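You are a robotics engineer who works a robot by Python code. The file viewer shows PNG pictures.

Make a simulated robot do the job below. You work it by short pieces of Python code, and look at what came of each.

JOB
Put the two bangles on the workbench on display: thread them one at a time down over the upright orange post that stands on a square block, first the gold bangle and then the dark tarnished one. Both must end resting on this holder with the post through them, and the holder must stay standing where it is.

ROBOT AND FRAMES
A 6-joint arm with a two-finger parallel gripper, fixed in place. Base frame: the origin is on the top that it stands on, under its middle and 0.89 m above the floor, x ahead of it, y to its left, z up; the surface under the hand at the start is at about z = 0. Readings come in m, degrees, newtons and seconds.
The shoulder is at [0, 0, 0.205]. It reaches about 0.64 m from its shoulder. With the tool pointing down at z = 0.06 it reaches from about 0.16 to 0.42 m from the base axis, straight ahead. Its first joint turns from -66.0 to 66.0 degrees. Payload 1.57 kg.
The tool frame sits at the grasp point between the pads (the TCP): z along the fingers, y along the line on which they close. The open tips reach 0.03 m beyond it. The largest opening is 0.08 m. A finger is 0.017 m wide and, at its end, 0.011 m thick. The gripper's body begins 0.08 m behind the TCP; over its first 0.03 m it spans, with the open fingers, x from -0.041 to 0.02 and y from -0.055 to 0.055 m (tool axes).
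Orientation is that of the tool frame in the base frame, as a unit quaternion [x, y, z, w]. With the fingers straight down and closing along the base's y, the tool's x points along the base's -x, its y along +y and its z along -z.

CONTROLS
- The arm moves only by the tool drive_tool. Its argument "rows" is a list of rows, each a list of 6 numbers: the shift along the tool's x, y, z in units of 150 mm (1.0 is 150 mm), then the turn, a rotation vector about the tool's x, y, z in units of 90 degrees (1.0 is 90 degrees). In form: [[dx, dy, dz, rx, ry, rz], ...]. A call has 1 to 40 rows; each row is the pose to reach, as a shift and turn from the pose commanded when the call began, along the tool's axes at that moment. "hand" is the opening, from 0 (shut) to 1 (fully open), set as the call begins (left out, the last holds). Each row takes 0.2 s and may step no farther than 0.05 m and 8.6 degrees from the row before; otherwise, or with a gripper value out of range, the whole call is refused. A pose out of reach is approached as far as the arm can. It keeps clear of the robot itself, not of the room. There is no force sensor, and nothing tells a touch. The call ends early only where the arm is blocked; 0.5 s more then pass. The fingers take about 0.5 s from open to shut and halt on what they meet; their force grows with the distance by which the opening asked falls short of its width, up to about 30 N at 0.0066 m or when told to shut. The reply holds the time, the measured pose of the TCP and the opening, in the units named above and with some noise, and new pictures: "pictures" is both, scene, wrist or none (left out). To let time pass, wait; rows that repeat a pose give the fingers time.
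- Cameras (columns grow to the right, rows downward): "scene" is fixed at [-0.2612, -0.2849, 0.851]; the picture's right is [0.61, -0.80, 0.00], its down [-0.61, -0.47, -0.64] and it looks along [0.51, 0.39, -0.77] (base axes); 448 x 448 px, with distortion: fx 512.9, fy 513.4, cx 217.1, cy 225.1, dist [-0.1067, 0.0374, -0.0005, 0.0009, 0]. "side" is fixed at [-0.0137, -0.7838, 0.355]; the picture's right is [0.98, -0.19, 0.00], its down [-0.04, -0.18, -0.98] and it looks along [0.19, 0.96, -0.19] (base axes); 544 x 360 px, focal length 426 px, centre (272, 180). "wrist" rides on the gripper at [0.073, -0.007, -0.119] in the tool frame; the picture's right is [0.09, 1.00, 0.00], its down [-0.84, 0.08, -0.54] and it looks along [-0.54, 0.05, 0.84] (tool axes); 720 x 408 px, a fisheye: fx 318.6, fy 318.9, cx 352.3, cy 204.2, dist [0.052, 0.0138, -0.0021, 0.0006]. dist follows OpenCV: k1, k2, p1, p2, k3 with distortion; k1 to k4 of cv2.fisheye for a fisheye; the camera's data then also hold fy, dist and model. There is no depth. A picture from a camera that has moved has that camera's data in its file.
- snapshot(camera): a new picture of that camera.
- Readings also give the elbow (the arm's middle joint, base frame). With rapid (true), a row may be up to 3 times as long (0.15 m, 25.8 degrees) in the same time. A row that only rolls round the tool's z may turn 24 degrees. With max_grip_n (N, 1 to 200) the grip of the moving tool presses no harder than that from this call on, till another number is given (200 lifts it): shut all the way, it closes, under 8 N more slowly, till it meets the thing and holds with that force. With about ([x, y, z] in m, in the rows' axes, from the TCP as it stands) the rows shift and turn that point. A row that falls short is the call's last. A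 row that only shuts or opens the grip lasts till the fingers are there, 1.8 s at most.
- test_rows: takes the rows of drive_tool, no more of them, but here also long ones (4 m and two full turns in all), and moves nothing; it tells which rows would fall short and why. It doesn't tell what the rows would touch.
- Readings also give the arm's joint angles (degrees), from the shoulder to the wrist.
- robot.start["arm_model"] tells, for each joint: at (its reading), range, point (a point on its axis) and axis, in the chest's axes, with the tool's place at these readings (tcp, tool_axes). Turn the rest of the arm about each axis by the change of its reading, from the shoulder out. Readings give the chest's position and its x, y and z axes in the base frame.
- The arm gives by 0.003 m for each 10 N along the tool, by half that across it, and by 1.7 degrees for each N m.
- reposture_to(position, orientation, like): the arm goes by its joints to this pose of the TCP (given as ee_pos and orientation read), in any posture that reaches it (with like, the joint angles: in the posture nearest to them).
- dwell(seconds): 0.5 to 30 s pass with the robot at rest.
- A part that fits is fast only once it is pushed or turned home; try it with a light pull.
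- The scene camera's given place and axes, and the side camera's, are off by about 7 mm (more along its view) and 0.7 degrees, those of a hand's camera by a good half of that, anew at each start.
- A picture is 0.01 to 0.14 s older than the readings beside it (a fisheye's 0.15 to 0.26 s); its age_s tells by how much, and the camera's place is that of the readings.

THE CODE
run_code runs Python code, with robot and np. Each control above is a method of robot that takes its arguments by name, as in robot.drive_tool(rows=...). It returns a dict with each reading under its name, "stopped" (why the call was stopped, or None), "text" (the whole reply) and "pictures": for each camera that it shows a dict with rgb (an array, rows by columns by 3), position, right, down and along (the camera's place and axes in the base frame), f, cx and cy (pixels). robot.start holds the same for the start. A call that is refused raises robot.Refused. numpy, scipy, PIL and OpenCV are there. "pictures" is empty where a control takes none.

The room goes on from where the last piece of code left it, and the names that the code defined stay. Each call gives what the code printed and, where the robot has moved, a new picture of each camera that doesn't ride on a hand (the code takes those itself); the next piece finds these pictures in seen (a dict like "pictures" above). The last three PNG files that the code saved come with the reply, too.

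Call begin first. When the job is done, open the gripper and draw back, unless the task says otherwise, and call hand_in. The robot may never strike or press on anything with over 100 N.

Request:
begin()

```text
The code runs in /workdir/runs/start0.
time_s: 0.0
ee_pos: [0.1897, 0.0232, 0.2684]
orientation: [0.0, 1.0, 0.0, 0.0]
width: 0.0796
joint angles: [-19.2, -6.4, 0.0, 88.5, 0.0, 97.8, 19.2]
elbow: [0.0002, -0.0007, 0.4332]
chest position: [-0.0002, -0.0008, 0.2048]
chest axes: [[1.0, 0.0, 0.0], [0.0, 1.0, 0.0], [0.0, 0.0, 1.0]]
at 0 s; pictures: scene, side
```

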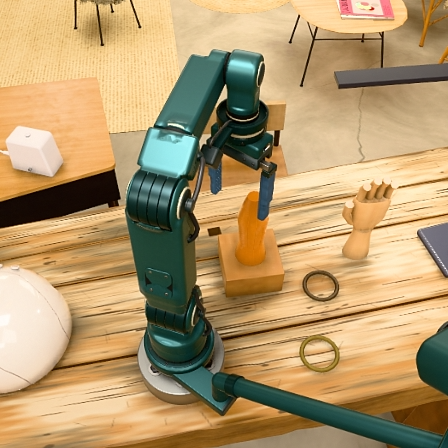

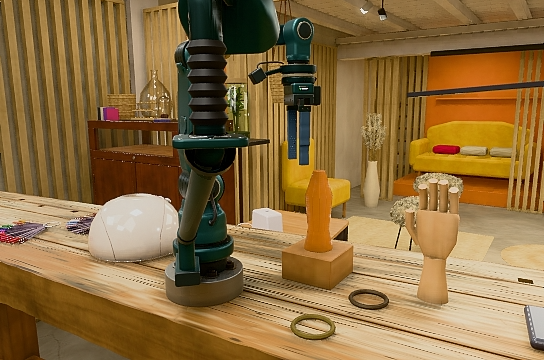

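```python
import json, os
from PIL import Image
def show(d):
    for k,v in d.items():
        if k=='pictures':
            for n,p in v.items(): print(n,{a:(b if a!='rgb' else b.shape) for a,b in p.items()})
        else: print(k,v)
show(robot.start)
r=robot.snapshot(camera='wrist'); show(r)
def sv(p,name,scale=1,box=None):
    im=Image.fromarray(np.asarray(p['rgb']).astype(np.uint8))
    if box: im=im.crop(box)
    if scale!=1: im=im.resize((int(im.width*scale),int(im.height*scale)),Image.BICUBIC)
    im.save(name)
sv(r['pictures']['wrist'],'w.png',2)
sv(robot.start['pictures']['scene'],'sc.png',4,(190,160,448,400))
sv(robot.start['pictures']['side'],'si.png',4,(250,150,480,360))
print(os.listdir('.'))
```

```text
stopped None
text time_s: 0.0
ee_pos: [0.1897, 0.0232, 0.2684]
orientation: [0.0, 1.0, 0.0, 0.0]
width: 0.0796
joint angles: [-19.2, -6.4, 0.0, 88.5, 0.0, 97.8, 19.2]
elbow: [0.0002, -0.0007, 0.4332]
chest position: [-0.0002, -0.0008, 0.2048]
chest axes: [[1.0, 0.0, 0.0], [0.0, 1.0, 0.0], [0.0, 0.0, 1.0]]
time_s 0.0
ee_pos [0.1897, 0.0232, 0.2684]
orientation [0.0, 1.0, 0.0, 0.0]
width 0.0796
joint angles [-19.2, -6.4, 0.0, 88.5, 0.0, 97.8, 19.2]
elbow [0.0002, -0.0007, 0.4332]
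chest position [-0.0002, -0.0008, 0.2048]
chest axes [[1.0, 0.0, 0.0], [0.0, 1.0, 0.0], [0.0, 0.0, 1.0]]
scene {'position': array([-0.2612, -0.2849,  0.851 ]), 'right': array([ 0.6063, -0.7952,  0.    ]), 'down': array([-0.6126, -0.467 , -0.6376]), 'along': array([ 0.5071,  0.3866, -0.7703]), 'f': 512.9, 'cx': 217.1, 'cy': 225.1, 'fy': 513.4, 'dist': array([-0.1067,  0.0374, -0.0005,  0.0009,  0.    ]), 'model': 'radial', 'age_s': 0.024, 'rgb': (448, 448, 3)}
wrist {'position': array([0.1158, 0.0165, 0.3883]), 'right': array([-0.094 ,  0.9956, -0.0019]), 'down': array([0.8377, 0.0801, 0.5403]), 'along': array([ 0.538 ,  0.0492, -0.8415]), 'f': 318.6, 'cx': 352.3, 'cy': 204.2, 'fy': 318.9, 'dist': array([ 0.052 ,  0.0138, -0.0021,  0.0006]), 'model': 'fisheye', 'age_s': 0.2, 'rgb': (408, 720, 3)}
side {'position': array([-0.0137, -0.7838,  0.355 ]), 'right': array([ 0.9811, -0.1934,  0.    ]), 'down': array([-0.0359, -0.1821, -0.9826]), 'along': array([ 0.19  ,  0.9641, -0.1856]), 'f': 426.2, 'cx': 272.0, 'cy': 180.0, 'age_s': 0.044, 'rgb': (360, 544, 3)}
arm_model {'at': [-19.24, -6.37, 0.0, 88.54, -0.01, 97.84, 19.19], 'range': [[-64.0, 64.0], [-84.0, 118.0], [0.0, 0.0], [2.0, 147.0], [-164.0, 164.0], [-115.0, 115.0], [-172.0, 172.0]], 'point': [[0.0, 0.0, -0.105], [0.0, 0.0, 0.0], [-0.0071, -0.0025, 0.0676], [-0.0017, -0.0006, 0.228], [0.0531, 0.0185, 0.2597], [0.1893, 0.0232, 0.2776], [0.1893, 0.0232, 0.2186]], 'axis': [[0.0, 0.0, -1.0], [-0.3295, 0.9441, 0.0], [0.0, 0.0, 0.0], [-0.3295, 0.9441, 0.0], [0.9353, 0.3264, 0.1363], [-0.3295, 0.9442, -0.0003], [0.0, -0.0003, -1.0]], 'slides': [False, False, False, False, False, False, False], 'tcp': [0.1893, 0.0232, 0.0636], 'tool_axes': [[-1.0, -0.0008, 0.0], [-0.0008, 1.0, -0.0003], [0.0, -0.0003, -1.0]]}
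stopped None
text taken
taken 
wrist {'position': array([0.1158, 0.0165, 0.3883]), 'right': array([-0.094 ,  0.9956, -0.0019]), 'down': array([0.8377, 0.0801, 0.5403]), 'along': array([ 0.538 ,  0.0492, -0.8415]), 'f': 318.6, 'cx': 352.3, 'cy': 204.2, 'fy': 318.9, 'dist': array([ 0.052 ,  0.0138, -0.0021,  0.0006]), 'model': 'fisheye', 'age_s': 0.2, 'rgb': (408, 720, 3)}
['now.json', '.link', '.new', 'si.png', '.mark', 'sc.png', 'w.png', '.shown', 'printed.txt', 'pics']
at 0 s; pictures: w.png, sc.png, si.png
```

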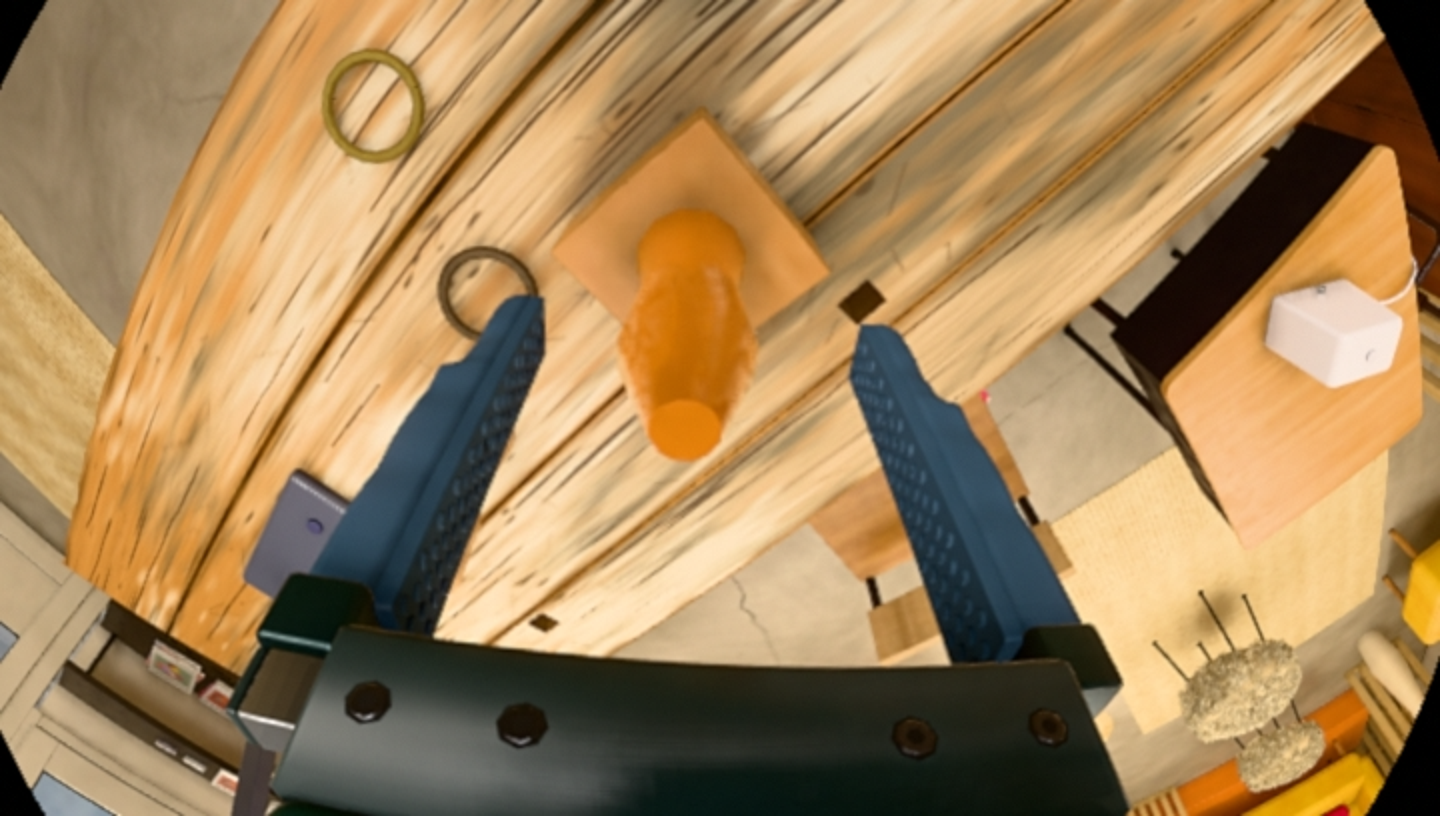

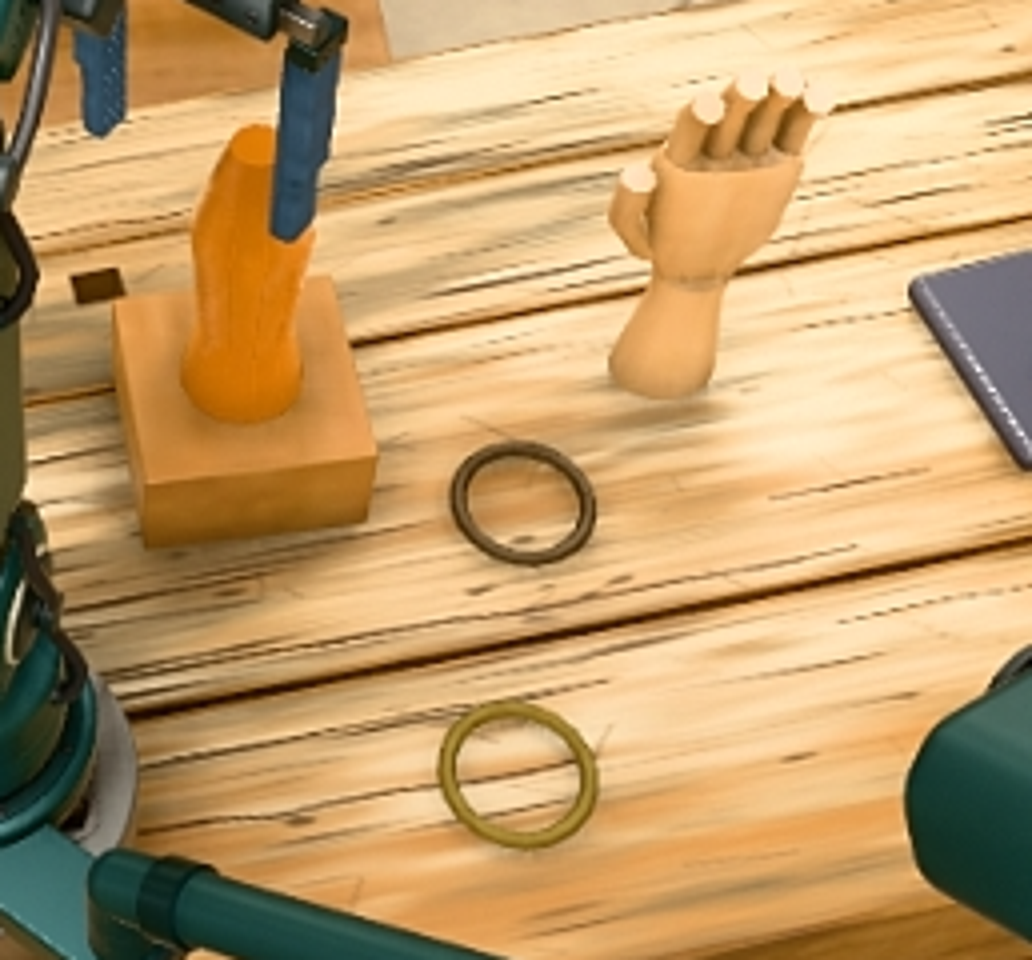

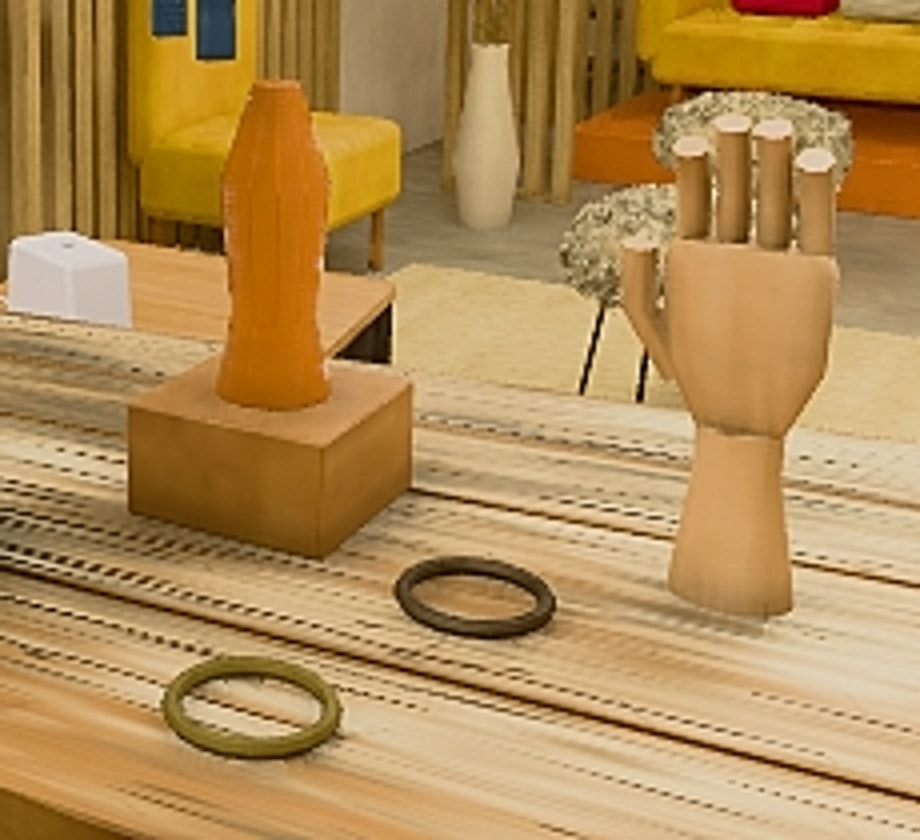

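```python
import cv2
from scipy.spatial.transform import Rotation as Rot
from scipy.optimize import least_squares
np.set_printoptions(precision=4,suppress=True)
def Kof(p): return np.array([[p['f'],0,p['cx']],[0,p.get('fy',p['f']),p['cy']],[0,0,1.]])
def Rof(p):
    M=np.array([p['right'],p['down'],p['along']],float)
    U,S,Vt=np.linalg.svd(M); return U@Vt
def proj(p,X):
    X=np.atleast_2d(np.array(X,float)); c=(X-np.array(p['position']))@Rof(p).T
    m=p.get('model')
    if m=='fisheye':
        r=np.hypot(c[:,0],c[:,1]); th=np.arctan2(r,c[:,2]); k=p['dist']
        td=th*(1+k[0]*th**2+k[1]*th**4+k[2]*th**6+k[3]*th**8)
        s=td/np.maximum(r,1e-12)
        return np.c_[p['cx']+p['f']*s*c[:,0],p['cy']+p['fy']*s*c[:,1]]
    d=np.array(p.get('dist',np.zeros(5)),float)
    return cv2.projectPoints(c.reshape(-1,1,3),np.zeros(3),np.zeros(3),Kof(p),d)[0].reshape(-1,2)
def ray(p,uv):
    uv=np.atleast_2d(np.array(uv,float)); m=p.get('model')
    if m=='fisheye':
        x=(uv[:,0]-p['cx'])/p['f']; y=(uv[:,1]-p['cy'])/p['fy']; td=np.hypot(x,y); k=p['dist']; th=td.copy()
        for _ in range(30): th=td/(1+k[0]*th**2+k[1]*th**4+k[2]*th**6+k[3]*th**8)
        s=np.sin(th)/np.maximum(td,1e-12); c=np.c_[x*s,y*s,np.cos(th)]
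    else:
        n=cv2.undistortPoints(uv.reshape(-1,1,2),Kof(p),np.array(p.get('dist',np.zeros(5)),float)).reshape(-1,2)
        c=np.c_[n,np.ones(len(n))]; c/=np.linalg.norm(c,axis=1)[:,None]
    return c@Rof(p)
def onz(p,uv,z):
    d=ray(p,uv); o=np.array(p['position']); return o+d*((z-o[2])/d[:,2])[:,None]
def tri(obs):
    A=np.zeros((3,3)); b=np.zeros(3)
    for p,uv in obs:
        d=ray(p,uv)[0]; M=np.eye(3)-np.outer(d,d); A+=M; b+=M@np.array(p['position'])
    X=np.linalg.solve(A,b)
    return X,[ (proj(p,X)[0]-uv).round(1).tolist() for p,uv in obs]
W0=r['pictures']['wrist']; SC=robot.start['pictures']['scene']; SI=robot.start['pictures']['side']
sc=lambda u,v:np.array([190+u/4-.5,160+v/4-.5]); si=lambda u,v:np.array([250+u/4-.5,150+v/4-.5]); w2=lambda u,v:np.array([u/2-.5,v/2-.5])
print('gold',tri([(W0,w2(373,105)),(SC,sc(519,774)),(SI,si(252,707))]))
print('dark',tri([(W0,w2(488,294)),(SC,sc(523,502)),(SI,si(475,597))]))
print('top',tri([(W0,w2(685,431)),(SC,sc(254,145)),(SI,si(277,84))]))
print('corner near',tri([(W0,w2(553,250)),(SC,sc(378,456)),(SI,si(412,383))]))
print('corner 2',tri([(W0,w2(703,107)),(SC,sc(146,485)),(SI,si(128,405))]))
print('corner near',tri([(W0,w2(553,250)),(SC,sc(378,456)),(SI,si(322,446))]))
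for n,pts in dict(gold=[(322,103),(425,107),(373,48),(373,163),(335,103),(411,107)],dark=[(437,292),(539,295),(484,245),(450,292),(527,290)]).items():
    print(n,onz(W0,[w2(*q) for q in pts],0.004))
print('hand', tri([(SC,sc(748,88)),(SI,si(735,123))]), tri([(SC,sc(636,180)),(SI,si(638,243))]),tri([(SC,sc(818,97)),(SI,si(816,160))]), tri([(SC,sc(662,365)),(SI,si(730,595))]))
```

```text
gold (array([ 0.1663, -0.1869,  0.0035]), [[-0.4, 5.2], [-0.8, 2.3], [-1.9, -0.9]])
dark (array([ 0.2923, -0.1153,  0.0029]), [[-0.1, 5.1], [-0.7, 2.7], [-1.4, -0.4]])
top (array([0.2395, 0.0217, 0.2163]), [[1.1, 6.0], [-0.3, 2.4], [-0.3, -0.3]])
corner near (array([ 0.2494, -0.0611,  0.0729]), [[-6.5, 19.6], [4.4, -5.6], [-17.4, 7.4]])
corner 2 (array([0.159 , 0.0173, 0.0572]), [[-1.4, 9.0], [-1.0, 3.0], [-2.3, -1.1]])
corner near (array([ 0.2387, -0.0581,  0.0567]), [[-0.7, 5.4], [-1.0, 2.3], [-1.1, -0.4]])
gold [[ 0.157  -0.2224  0.004 ]
 [ 0.1617 -0.1502  0.004 ]
 [ 0.1246 -0.1835  0.004 ]
 [ 0.1967 -0.1887  0.004 ]
 [ 0.1574 -0.2127  0.004 ]
 [ 0.1615 -0.1596  0.004 ]]
dark [[ 0.2848 -0.1511  0.004 ]
 [ 0.2828 -0.0789  0.004 ]
 [ 0.2499 -0.115   0.004 ]
 [ 0.2843 -0.1415  0.004 ]
 [ 0.2797 -0.087   0.004 ]]
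hand (array([ 0.4001, -0.1283,  0.2186]), [[-0.4, 0.4], [0.5, -0.4]]) (array([ 0.3756, -0.0986,  0.1592]), [[-0.7, 0.8], [0.9, -0.6]]) (array([ 0.4248, -0.1527,  0.2071]), [[-0.9, 0.9], [1.1, -0.8]]) (array([ 0.4161, -0.1278, -0.0013]), [[-0.7, 0.8], [1.1, -0.7]])
at 0 s; pictures: none, as the robot has not moved
```

```python
cmdP=np.array(robot.start['ee_pos'],float); cmdR=Rot.from_quat(robot.start['orientation'])
R0=Rot.from_quat([0,1,0,0])
def ori(yaw=0,tilt=0,roll=0):
    # yaw about base z; tilt>0: fingers point toward tool -x side (forward at yaw 0)
    return Rot.from_euler('z',yaw,degrees=True)*Rot.from_euler('y',-tilt,degrees=True)*Rot.from_euler('x',roll,degrees=True)*R0
def mkrows(P,R,step=0.03,ang=7,P0=None,Rs=None):
    P0=cmdP if P0 is None else P0; Rs=cmdR if Rs is None else Rs
    d=Rs.inv().apply(np.array(P)-P0); rv=(Rs.inv()*R).as_rotvec()
    n=int(max(1,np.ceil(np.linalg.norm(d)/step),np.ceil(np.degrees(np.linalg.norm(rv))/ang)))
    return [list(np.r_[d*(i/n)/0.15,rv*(i/n)/(np.pi/2)]) for i in range(1,n+1)]
last=None
def go(P=None,R=None,step=0.03,ang=7,hand=None,pics=None,quiet=False,**kw):
    global cmdP,cmdR,last
    P=cmdP.copy() if P is None else np.array(P,float); R=cmdR if R is None else R
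    rows=[[float(x) for x in q] for q in mkrows(P,R,step,ang)]
    assert len(rows)<=40
    a=dict(rows=rows,**kw)
    if hand is not None: a['hand']=hand
    if pics: a['pictures']=pics
    o=robot.drive_tool(**a); last=o
    e=np.array(o['ee_pos'])-P; er=np.degrees((Rot.from_quat(o['orientation'])*R.inv()).as_rotvec())
    if not quiet or o['stopped']: print('t',o['time_s'],'pos',o['ee_pos'],'err mm',(e*1e3).round(1),'deg',er.round(1),'w',o['width'],'q',o['joint angles'],o['stopped'] or '')
    if o['stopped'] or np.linalg.norm(e)>0.006:
        print(o['text']); cmdP=np.array(o['ee_pos']); cmdR=Rot.from_quat(o['orientation']); raise RuntimeError('short')
    cmdP=P; cmdR=R
    return o
def test(P,R,P0=None):
    rows=[[float(x) for x in q] for q in mkrows(P,R,0.05,8.5)]
    return robot.test_rows(rows=rows[-40:])['text']
views=[]
def look(name=None,scale=2):
    o=robot.dwell(seconds=0.5)
    s=robot.snapshot(camera='wrist'); p=s['pictures']['wrist']
    p['ee']=np.array(o['ee_pos']); p['q']=np.array(o['orientation']); p['w']=o['width']; p['cmdP']=cmdP.copy(); p['cmdR']=cmdR
    views.append(p)
    if name: sv(p,name,scale)
    return p
look()
go([0.19,0.0232,0.31])
for P,R in [([0.26,0.02,0.30],ori(0)),([0.2,-0.12,0.27],ori(-30)),([0.2,0.14,0.27],ori(30))]:
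    print(P,test(P,R))
```

```text
t 1.6 pos [0.1884, 0.0228, 0.3128] err mm [-1.6 -0.4  2.8] deg [0. 0. 0.] w 0.0796 q [-19.5, -2.0, 0.0, 70.3, 0.0, 111.8, 19.4] 
[0.26, 0.02, 0.3] every row is in reach
[0.2, -0.12, 0.27] every row is in reach
[0.2, 0.14, 0.27] every row is in reach
at 2 s; pictures: scene, side
```

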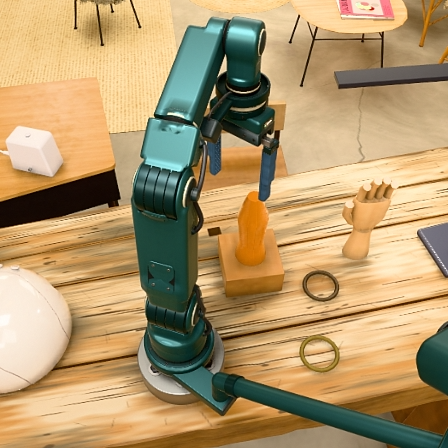

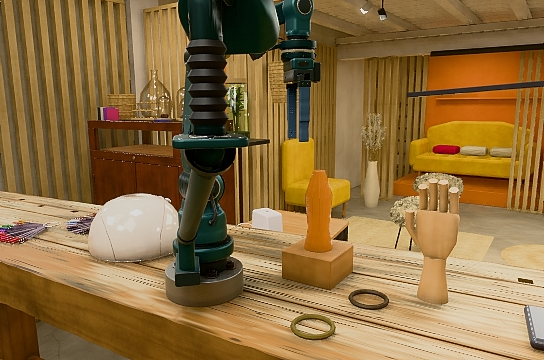

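```python
p=look(); print(p['ee'],p['q'])
for i,(P,R) in enumerate([([0.30,0.02,0.29],ori(0)),([0.22,0.13,0.29],ori(-20)),([0.22,0.10,0.29],ori(-70)),([0.26,0.02,0.29],ori(-20)),([0.22,-0.10,0.29],ori(20)),([0.2,-0.10,0.29],ori(60))]):
    go(P,R); p=look(f'v{i}.png'); print(p['ee'],p['q'])
ims=[v['rgb'] for v in views[2:8]]
Image.fromarray(np.vstack([np.hstack(ims[0:2]),np.hstack(ims[2:4]),np.hstack(ims[4:6])])).save('all.png')
```

```text
[0.1885 0.0228 0.3129] [0. 1. 0. 0.]
t 3.6 pos [0.2808, 0.0204, 0.2936] err mm [-19.2   0.4   3.6] deg [0.  0.  0.1] w 0.0796 q [-12.5, 24.2, 0.0, 39.8, 0.0, 116.0, 12.4] 
time_s: 3.6
ee_pos: [0.2808, 0.0204, 0.2936]
orientation: [-0.001, 1.0, 0.0, 0.0]
width: 0.0796
joint angles: [-12.5, 24.2, 0.0, 39.8, 0.0, 116.0, 12.4]
elbow: [0.1124, 0.028, 0.4021]
out of reach, approached as far as the arm can: row 4 (row 4: joint 5 at its end (1 is at the shoulder); short by 0.02 m and 0.0 degrees)
joints allow a turn about the tool's z of: [160.0, -180.0]
chest position: [-0.0002, -0.0008, 0.2048]
chest axes: [[1.0, 0.0, 0.0], [0.0, 1.0, 0.0], [0.0, 0.0, 1.0]]
Traceback (most recent call last):
  File "code4", line 3, in <module>
    go(P,R); p=look(f'v{i}.png'); print(p['ee'],p['q'])
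    ~~^^^^^
  File "code3", line 24, in go
    print(o['text']); cmdP=np.array(o['ee_pos']); cmdR=Rot.from_quat(o['orientation']); raise RuntimeError('short')
                                                                                        ^^^^^^^^^^^^^^^^^^^^^^^^^^^
RuntimeError: short
at 4 s; pictures: scene, side
```

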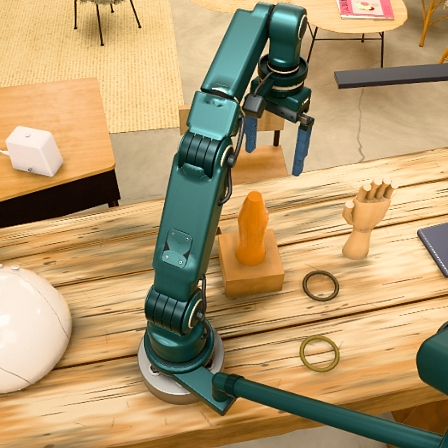

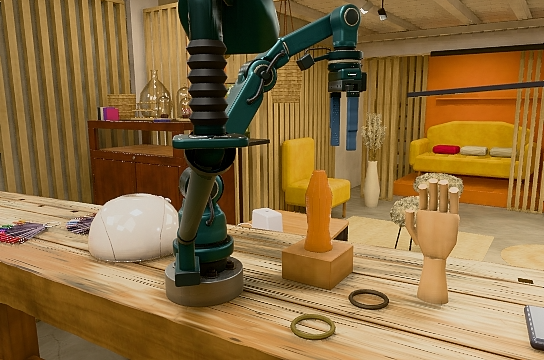

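```python
p=look('v0.png'); print(p['ee'],p['q'])
for i,(P,R) in enumerate([([0.24,0.05,0.28],ori(0)),([0.22,0.13,0.28],ori(-20)),([0.22,0.10,0.28],ori(-70)),([0.25,0.02,0.28],ori(-20)),([0.22,-0.10,0.28],ori(20)),([0.2,-0.10,0.28],ori(60))]):
    t=test(P,R)
    if 'every row' not in t: print('skip',P,t); continue
    go(P,R); p=look(); print(p['ee'],p['q'])
ims=[v['rgb'] for v in views[-6:]]
Image.fromarray(np.vstack([np.hstack(ims[0:2]),np.hstack(ims[2:4]),np.hstack(ims[4:6])])).save('all.png')
```

```text
[0.2809 0.0203 0.2935] [0. 1. 0. 0.]
t 5.1 pos [0.2396, 0.05, 0.2796] err mm [-0.4  0.  -0.4] deg [ 0.  -0.1  0. ] w 0.0796 q [-21.1, 9.1, 0.0, 67.7, -0.1, 103.3, 21.1] 
[0.2396 0.05   0.2797] [0. 1. 0. 0.]
t 6.8 pos [0.2222, 0.1299, 0.2788] err mm [ 2.2 -0.1 -1.2] deg [-0.2 -0.2 -0. ] w 0.0796 q [-39.2, 12.8, 0.0, 62.6, -0.2, 104.6, 59.2] 
[0.2222 0.13   0.2789] [0.174 0.985 0.    0.001]
t 9.4 pos [0.2205, 0.1, 0.2787] err mm [ 0.5  0.  -1.3] deg [ 0.2 -0.1  0.1] w 0.0796 q [-34.0, 8.0, 0.0, 69.1, 0.0, 102.7, 104.0] 
[0.2204 0.0999 0.2787] [0.573 0.819 0.002 0.001]
t 12.0 pos [0.2503, 0.0208, 0.2776] err mm [ 0.3  0.8 -2.4] deg [-0.1 -0.1 -0.3] w 0.0796 q [-13.9, 10.9, 0.0, 64.9, 0.0, 104.1, 34.2] 
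[0.2503 0.0208 0.2776] [ 0.176  0.984 -0.001  0.001]
t 14.3 pos [0.2177, -0.0994, 0.2805] err mm [-2.3  0.6  0.5] deg [-0.  -0.5 -0.1] w 0.0796 q [14.9, 7.3, 0.0, 69.2, 0.2, 103.1, -34.7] 
[ 0.218  -0.0993  0.2802] [-0.173  0.985 -0.002  0.004]
t 16.6 pos [0.2, -0.0999, 0.2785] err mm [ 0.   0.1 -1.5] deg [ 0.2 -0.3 -0.2] w 0.0796 q [16.4, 2.7, 0.0, 75.8, 0.1, 101.2, -76.2] 
[ 0.2    -0.0999  0.2784] [-0.499  0.867  0.     0.002]
at 17 s; pictures: scene, side, v0.png, all.png
```

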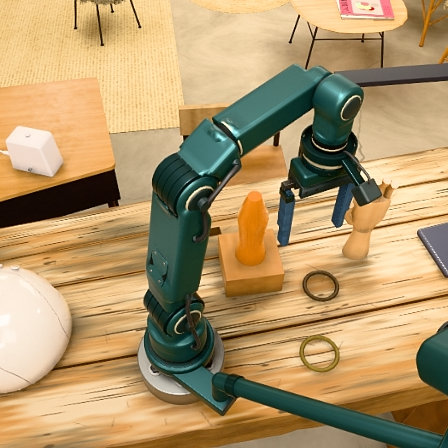

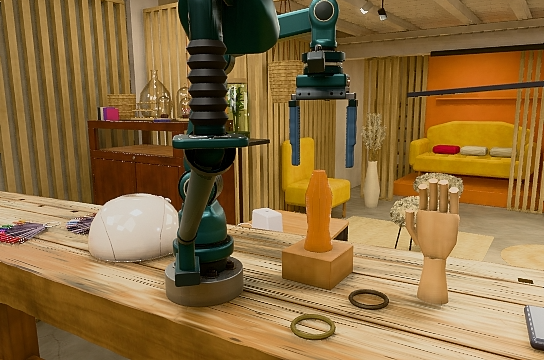

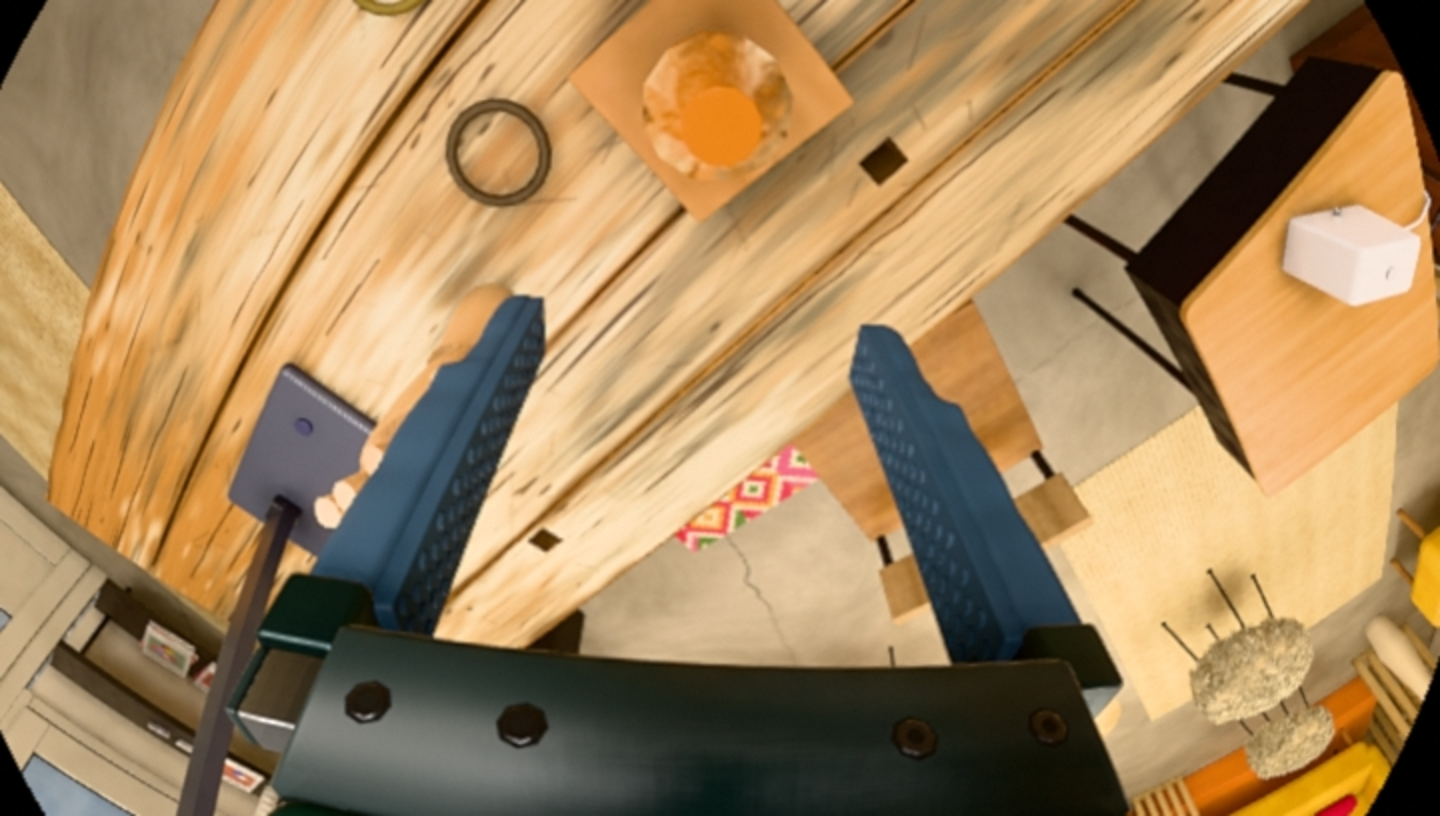

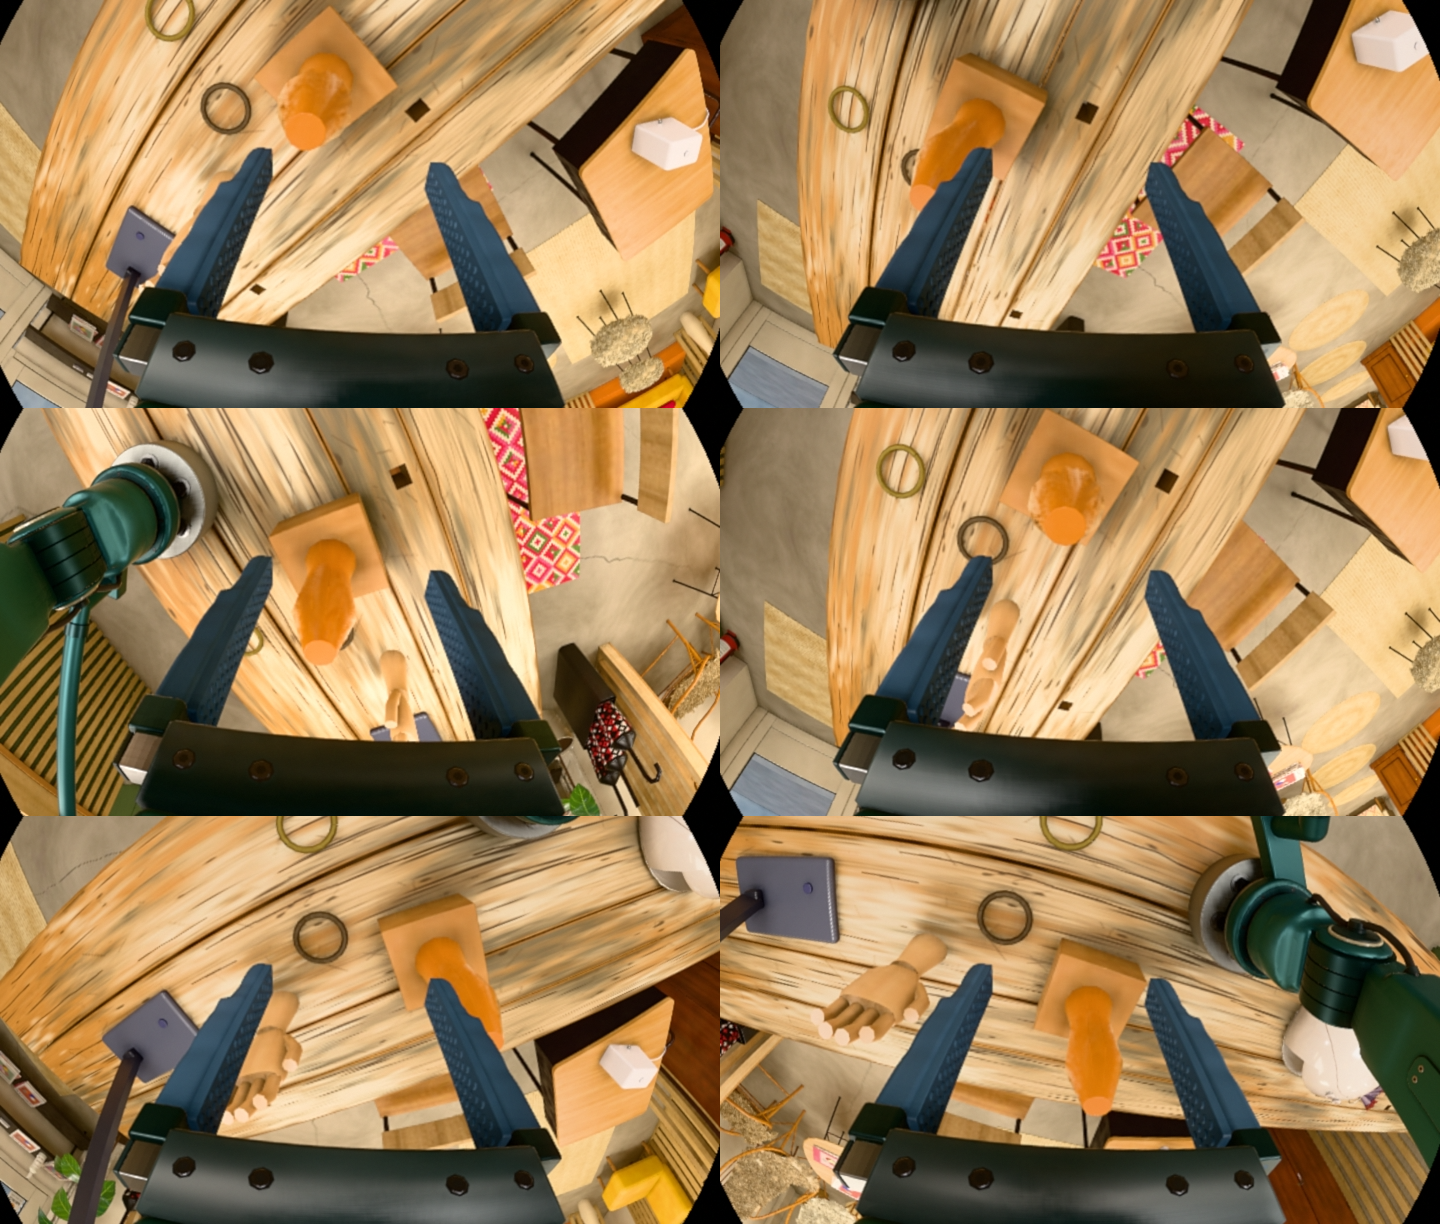

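```python
print('lamp tip',tri([(SC,(336,79)),(SI,(408,95))]),tri([(SC,(336,79)),(SI,(431,53))]))
for i,(P,R) in enumerate([([0.18,-0.17,0.26],ori(-10)),([0.2,-0.17,0.18],ori(-40)),([0.2,-0.17,0.16],ori(-40,-20)),([0.18,-0.16,0.13],ori(0,-10)),([0.17,-0.17,0.10],ori(-45,0)),([0.19,-0.19,0.16],ori(-45,15))]):
    t=test(P,R)
    if 'every row' not in t: print('skip',P,t); continue
    go(P,R); p=look(); print(p['ee'],p['q'])
ims=[v['rgb'] for v in views[-6:]]
Image.fromarray(np.vstack([np.hstack(ims[0:2]),np.hstack(ims[2:4]),np.hstack(ims[4:6])])).save('all.png')
```

```text
lamp tip (array([ 0.4117, -0.0092,  0.3672]), [[-2.4, 2.4], [2.2, -1.9]]) (array([ 0.4017, -0.04  ,  0.4164]), [[17.7, -14.5], [-15.7, 12.5]])
t 19.7 pos [0.1791, -0.1698, 0.2565] err mm [-0.9  0.2 -3.5] deg [ 0.2 -0.4  0. ] w 0.0796 q [34.3, 7.6, 0.0, 76.5, 0.3, 95.8, -24.3] 
[ 0.1791 -0.1698  0.2565] [0.087 0.996 0.002 0.003]
t 21.9 pos [0.1976, -0.1691, 0.1789] err mm [-2.4  0.9 -1.1] deg [-0.1 -0.1 -0.1] w 0.0796 q [31.7, 10.3, 0.0, 96.0, 0.0, 73.6, 8.4] 
[ 0.1976 -0.1692  0.1786] [0.343 0.939 0.    0.001]
t 23.6 pos [0.1992, -0.169, 0.1585] err mm [-0.8  1.  -1.5] deg [ 0.2 -0.3 -0.1] w 0.0796 q [33.6, 31.6, 0.0, 72.5, 2.6, 95.6, 6.3] 
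[ 0.1993 -0.1691  0.1583] [ 0.337  0.926  0.062 -0.161]
t 25.8 pos [0.1808, -0.1603, 0.1276] err mm [ 0.8 -0.3 -2.4] deg [-0.1 -0.5 -0.2] w 0.0796 q [27.7, 16.4, 0.0, 104.9, -4.9, 67.3, -25.3] 
[ 0.1808 -0.1602  0.1276] [ 0.002  0.997 -0.001 -0.083]
t 28.2 pos [0.1705, -0.1691, 0.099] err mm [ 0.5  0.9 -1. ] deg [-0.  -0.4 -0. ] w 0.0796 q [35.3, 12.8, 0.0, 117.5, 0.2, 49.4, 9.5] 
[ 0.1705 -0.1689  0.0989] [0.382 0.924 0.001 0.003]
t 29.9 pos [0.1875, -0.1888, 0.1575] err mm [-2.5  1.2 -2.5] deg [ 0.2 -0.   0.1] w 0.0796 q [34.1, 0.3, 0.0, 117.5, -3.8, 47.7, 12.9] 
[ 0.1876 -0.1887  0.1575] [ 0.379  0.916 -0.048  0.12 ]
at 30 s; pictures: scene, side, all.png
```

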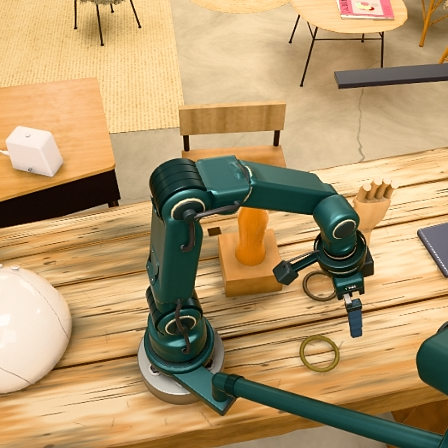

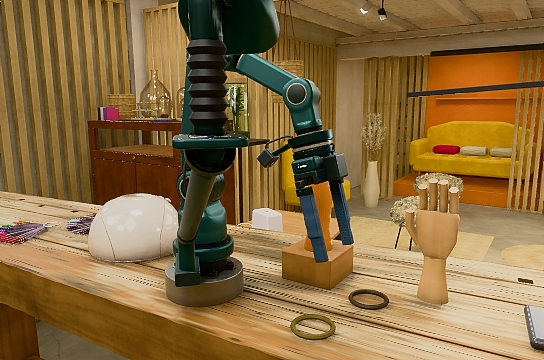

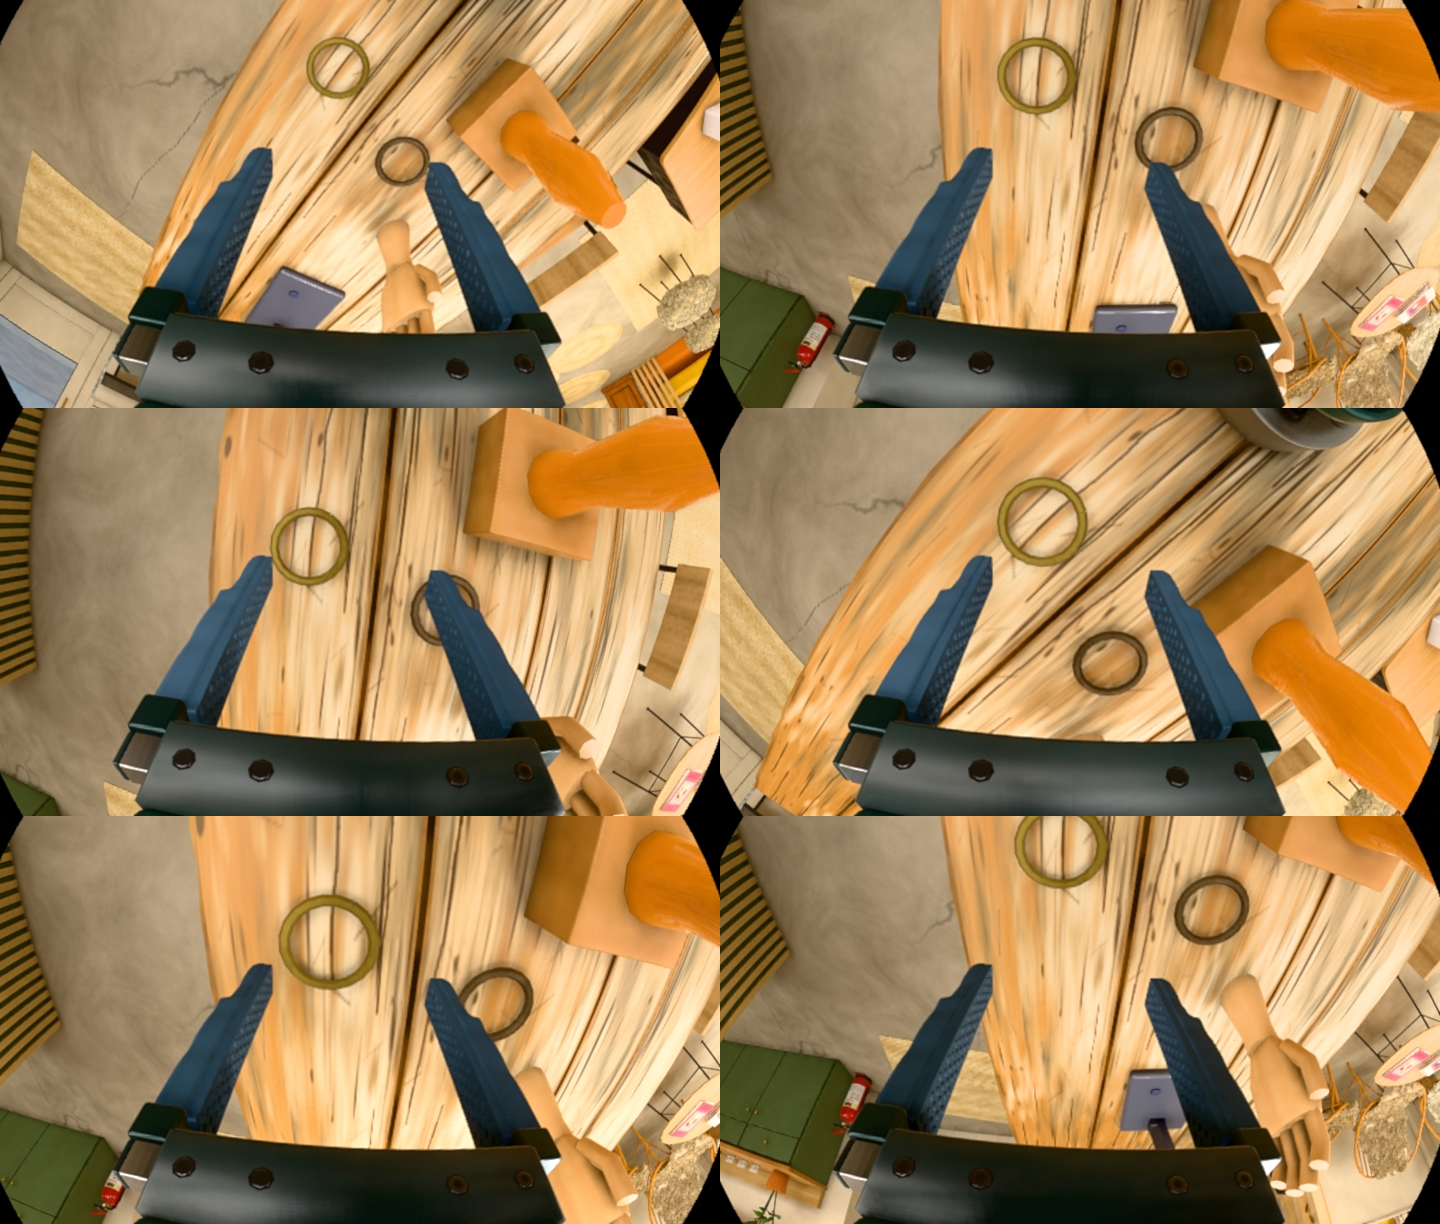

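```python
def corr(p,x):
    # x: rotvec(3) in camera axes, shift(3) in camera axes
    Rm=Rof(p); q=dict(p)
    Rn=Rot.from_rotvec(x[:3]).as_matrix()@Rm
    q['right'],q['down'],q['along']=Rn; q['position']=np.array(p['position'])+Rm.T@x[3:6]
    return q
gm=np.ones((408,720),np.uint8)*255
cv2.fillPoly(gm,[np.array([[245,140],[280,140],[280,185],[228,312],[465,322],[418,185],[420,152],[455,152],[495,200],[550,305],[570,340],[575,408],[105,408],[105,340],[140,280],[210,175]])],0)
def rect(p,x0=0.0,x1=0.5,y0=-0.35,y1=0.25,res=0.0007,z=0.0):
    xs=np.arange(x0,x1,res); ys=np.arange(y0,y1,res); X,Y=np.meshgrid(xs,ys)
    P=np.c_[X.ravel(),Y.ravel(),np.full(X.size,z)]; uv=proj(p,P).astype(np.float32)
    mx=uv[:,0].reshape(X.shape); my=uv[:,1].reshape(X.shape)
    im=cv2.remap(np.asarray(p['rgb']).astype(np.uint8),mx,my,cv2.INTER_CUBIC)
    m=cv2.remap(gm,mx,my,cv2.INTER_NEAREST) if p.get('model')=='fisheye' else None
    return im,m,mx,my
sift=cv2.SIFT_create(contrastThreshold=0.02)
F=[]
for p in views:
    im,m,mx,my=rect(p); m=cv2.erode(m,np.ones((9,9),np.uint8))
    kp,de=sift.detectAndCompute(cv2.cvtColor(im,cv2.COLOR_RGB2GRAY),m)
    pt=np.array([k.pt for k in kp]); XY=np.c_[pt[:,0]*0.0007,pt[:,1]*0.0007-0.35,np.zeros(len(pt))]
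    F.append((XY,proj(p,XY),de))
M=[]
bf=cv2.BFMatcher()
for i in range(len(views)):
    for j in range(i+1,len(views)):
        ms=bf.knnMatch(F[i][2],F[j][2],k=2)
        g=[(a.queryIdx,a.trainIdx) for a,b in ms if a.distance<0.7*b.distance and np.linalg.norm(F[i][0][a.queryIdx]-F[j][0][a.trainIdx])<0.012]
        if len(g)>5:
            g=np.array(g); M.append((i,j,F[i][1][g[:,0]],F[j][1][g[:,1]]))
print(len(M),sum(len(m[2]) for m in M))
def res(x):
    V=[corr(p,x) for p in views]; out=[]
    for i,j,a,b in M:
        out.append((onz(V[i],a,x[6])-onz(V[j],b,x[6]))[:,:2].ravel()*1e3)
    return np.concatenate(out)
print('before',np.median(np.abs(res(np.zeros(7)))))
s=least_squares(res,np.zeros(7),loss='cauchy',f_scale=0.5,x_scale=0.01); XC=s.x
print(np.degrees(XC[:3]),XC[3:]*1e3,np.median(np.abs(s.fun)))
```

```text
105 6035
before 1.5811670303345349
[ 0.0131 -0.3887  0.0342] [ 0.1698 -0.6719  3.0892 -2.0671] 1.0562758952565587
at 30 s; pictures: none, as the robot has not moved
```

```python
from scipy.sparse import lil_matrix
def BA(views,M,sp=0.001,sr=0.25,maxn=40):
    n=len(views); rng=np.random.default_rng(0)
    MM=[]
    for i,j,a,b in M:
        k=rng.permutation(len(a))[:maxn]; 
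        ca=ray(views[i],a[k])@Rof(views[i]).T; cb=ray(views[j],b[k])@Rof(views[j]).T
        MM.append((i,j,ca,cb))
    Rs=[Rof(p) for p in views]; Ps=[np.array(p['position']) for p in views]
    def f(x):
        RR=[];PP=[]
        for i in range(n):
            y=x[:6]+x[7+6*i:13+6*i]
            RR.append(Rot.from_rotvec(y[:3]).as_matrix()@Rs[i]); PP.append(Ps[i]+Rs[i].T@y[3:])
        out=[]
        for i,j,ca,cb in MM:
            da=ca@RR[i]; db=cb@RR[j]
            A=PP[i]+da*((x[6]-PP[i][2])/da[:,2])[:,None]; B=PP[j]+db*((x[6]-PP[j][2])/db[:,2])[:,None]
            e=(A-B)[:,:2].ravel()/0.0005
            out.append(np.sign(e)*np.sqrt(np.log1p(e*e)))
        pv=x[7:].reshape(n,6)
        out.append((pv/np.r_[[np.radians(sr)]*3,[sp]*3]).ravel())
        out.append(x[:6]/np.r_[[np.radians(0.5)]*3,[0.004]*3])
        return np.concatenate(out)
    s=least_squares(f,np.zeros(7+6*n),x_scale=0.001,max_nfev=40)
    k=len(s.fun)-6*n-6
    print('med mm',np.median(np.sqrt(np.expm1(s.fun[:k]**2)))*0.5)
    return s.x
XB=BA(views,M)
print(np.degrees(XB[:3]),XB[3:7]*1e3)
for i,p in enumerate(views):
    y=XB[7+6*i:13+6*i]; Rm=Rof(p)
    print(i,p['ee'],'rot(base)',np.degrees(-Rm.T@y[:3]).round(2),'shift',(Rm.T@y[3:]*1e3).round(1))
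V=[corr(p,XB[:6]+XB[7+6*i:13+6*i]) for i,p in enumerate(views)]
```

```text
med mm 0.4886104512313444
[-0.0011 -0.4363 -0.1988] [-0.7746 -0.783   2.1671  5.6972]
0 [0.1897 0.0232 0.2684] rot(base) [ 0.08 -0.15 -0.08] shift [-0.1 -0.6 -1. ]
1 [0.1885 0.0228 0.3129] rot(base) [-0.05 -0.03 -0.06] shift [ 0.4 -0.3 -1.6]
2 [0.2809 0.0203 0.2935] rot(base) [ 0.04 -0.02 -0.1 ] shift [-1.8 -2.5 -0.5]
3 [0.2396 0.05   0.2797] rot(base) [ 0.06 -0.01 -0.01] shift [-0.4 -2.4  1.1]
4 [0.2222 0.13   0.2789] rot(base) [-0.18 -0.1  -0.05] shift [-0.3 -2.1 -1.3]
5 [0.2204 0.0999 0.2787] rot(base) [-0.38  0.05 -0.06] shift [-0.9 -2.  -1.6]
6 [0.2503 0.0208 0.2776] rot(base) [-0.06  0.09 -0.01] shift [-1.  -2.5  0. ]
7 [ 0.218  -0.0993  0.2802] rot(base) [0.21 0.18 0.09] shift [-0.6  2.  -1.4]
8 [ 0.2    -0.0999  0.2784] rot(base) [0.24 0.15 0.1 ] shift [-0.2  0.5  0.6]
9 [ 0.1791 -0.1698  0.2565] rot(base) [0.1  0.31 0.02] shift [ 2.6  2.  -0.5]
10 [ 0.1976 -0.1692  0.1786] rot(base) [0.02 0.21 0.01] shift [1.5 1.5 1.5]
11 [ 0.1993 -0.1691  0.1583] rot(base) [0.18 0.14 0.09] shift [-0.8  0.6  1. ]
12 [ 0.1808 -0.1602  0.1276] rot(base) [0.11 0.23 0.12] shift [0.8 1.7 1.4]
13 [ 0.1705 -0.1689  0.0989] rot(base) [-0.16 -0.04 -0.04] shift [-0.2  2.4  1.4]
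14 [ 0.1876 -0.1887  0.1575] rot(base) [-0.11 -0.03 -0.02] shift [0.7 1.7 0.9]
at 30 s; pictures: none, as the robot has not moved
```

```python
def rectsv(p,c,z,half=0.05,res=0.0002):
    im,_,_,_=rect(p,c[0]-half,c[0]+half-1e-9,c[1]-half,c[1]+half-1e-9,res,z); return im[:int(round(2*half/res)),:int(round(2*half/res))]
Vc=[corr(p,XB[:6]) for p in views]
a=[rectsv(V[k],(0.164,-0.187),0.0045) for k in (10,12,13)]
b=[rectsv(V[k],(0.288,-0.116),0.0045) for k in (2,8,14)]
Image.fromarray(np.vstack([np.hstack(a),np.hstack(b)])).save('rings.png')
sv(views[2],'top.png',7,(280,0,440,120))
sv(views[9],'post.png',5,(440,50,660,250))
```

```text
at 30 s; pictures: rings.png, top.png, post.png
```

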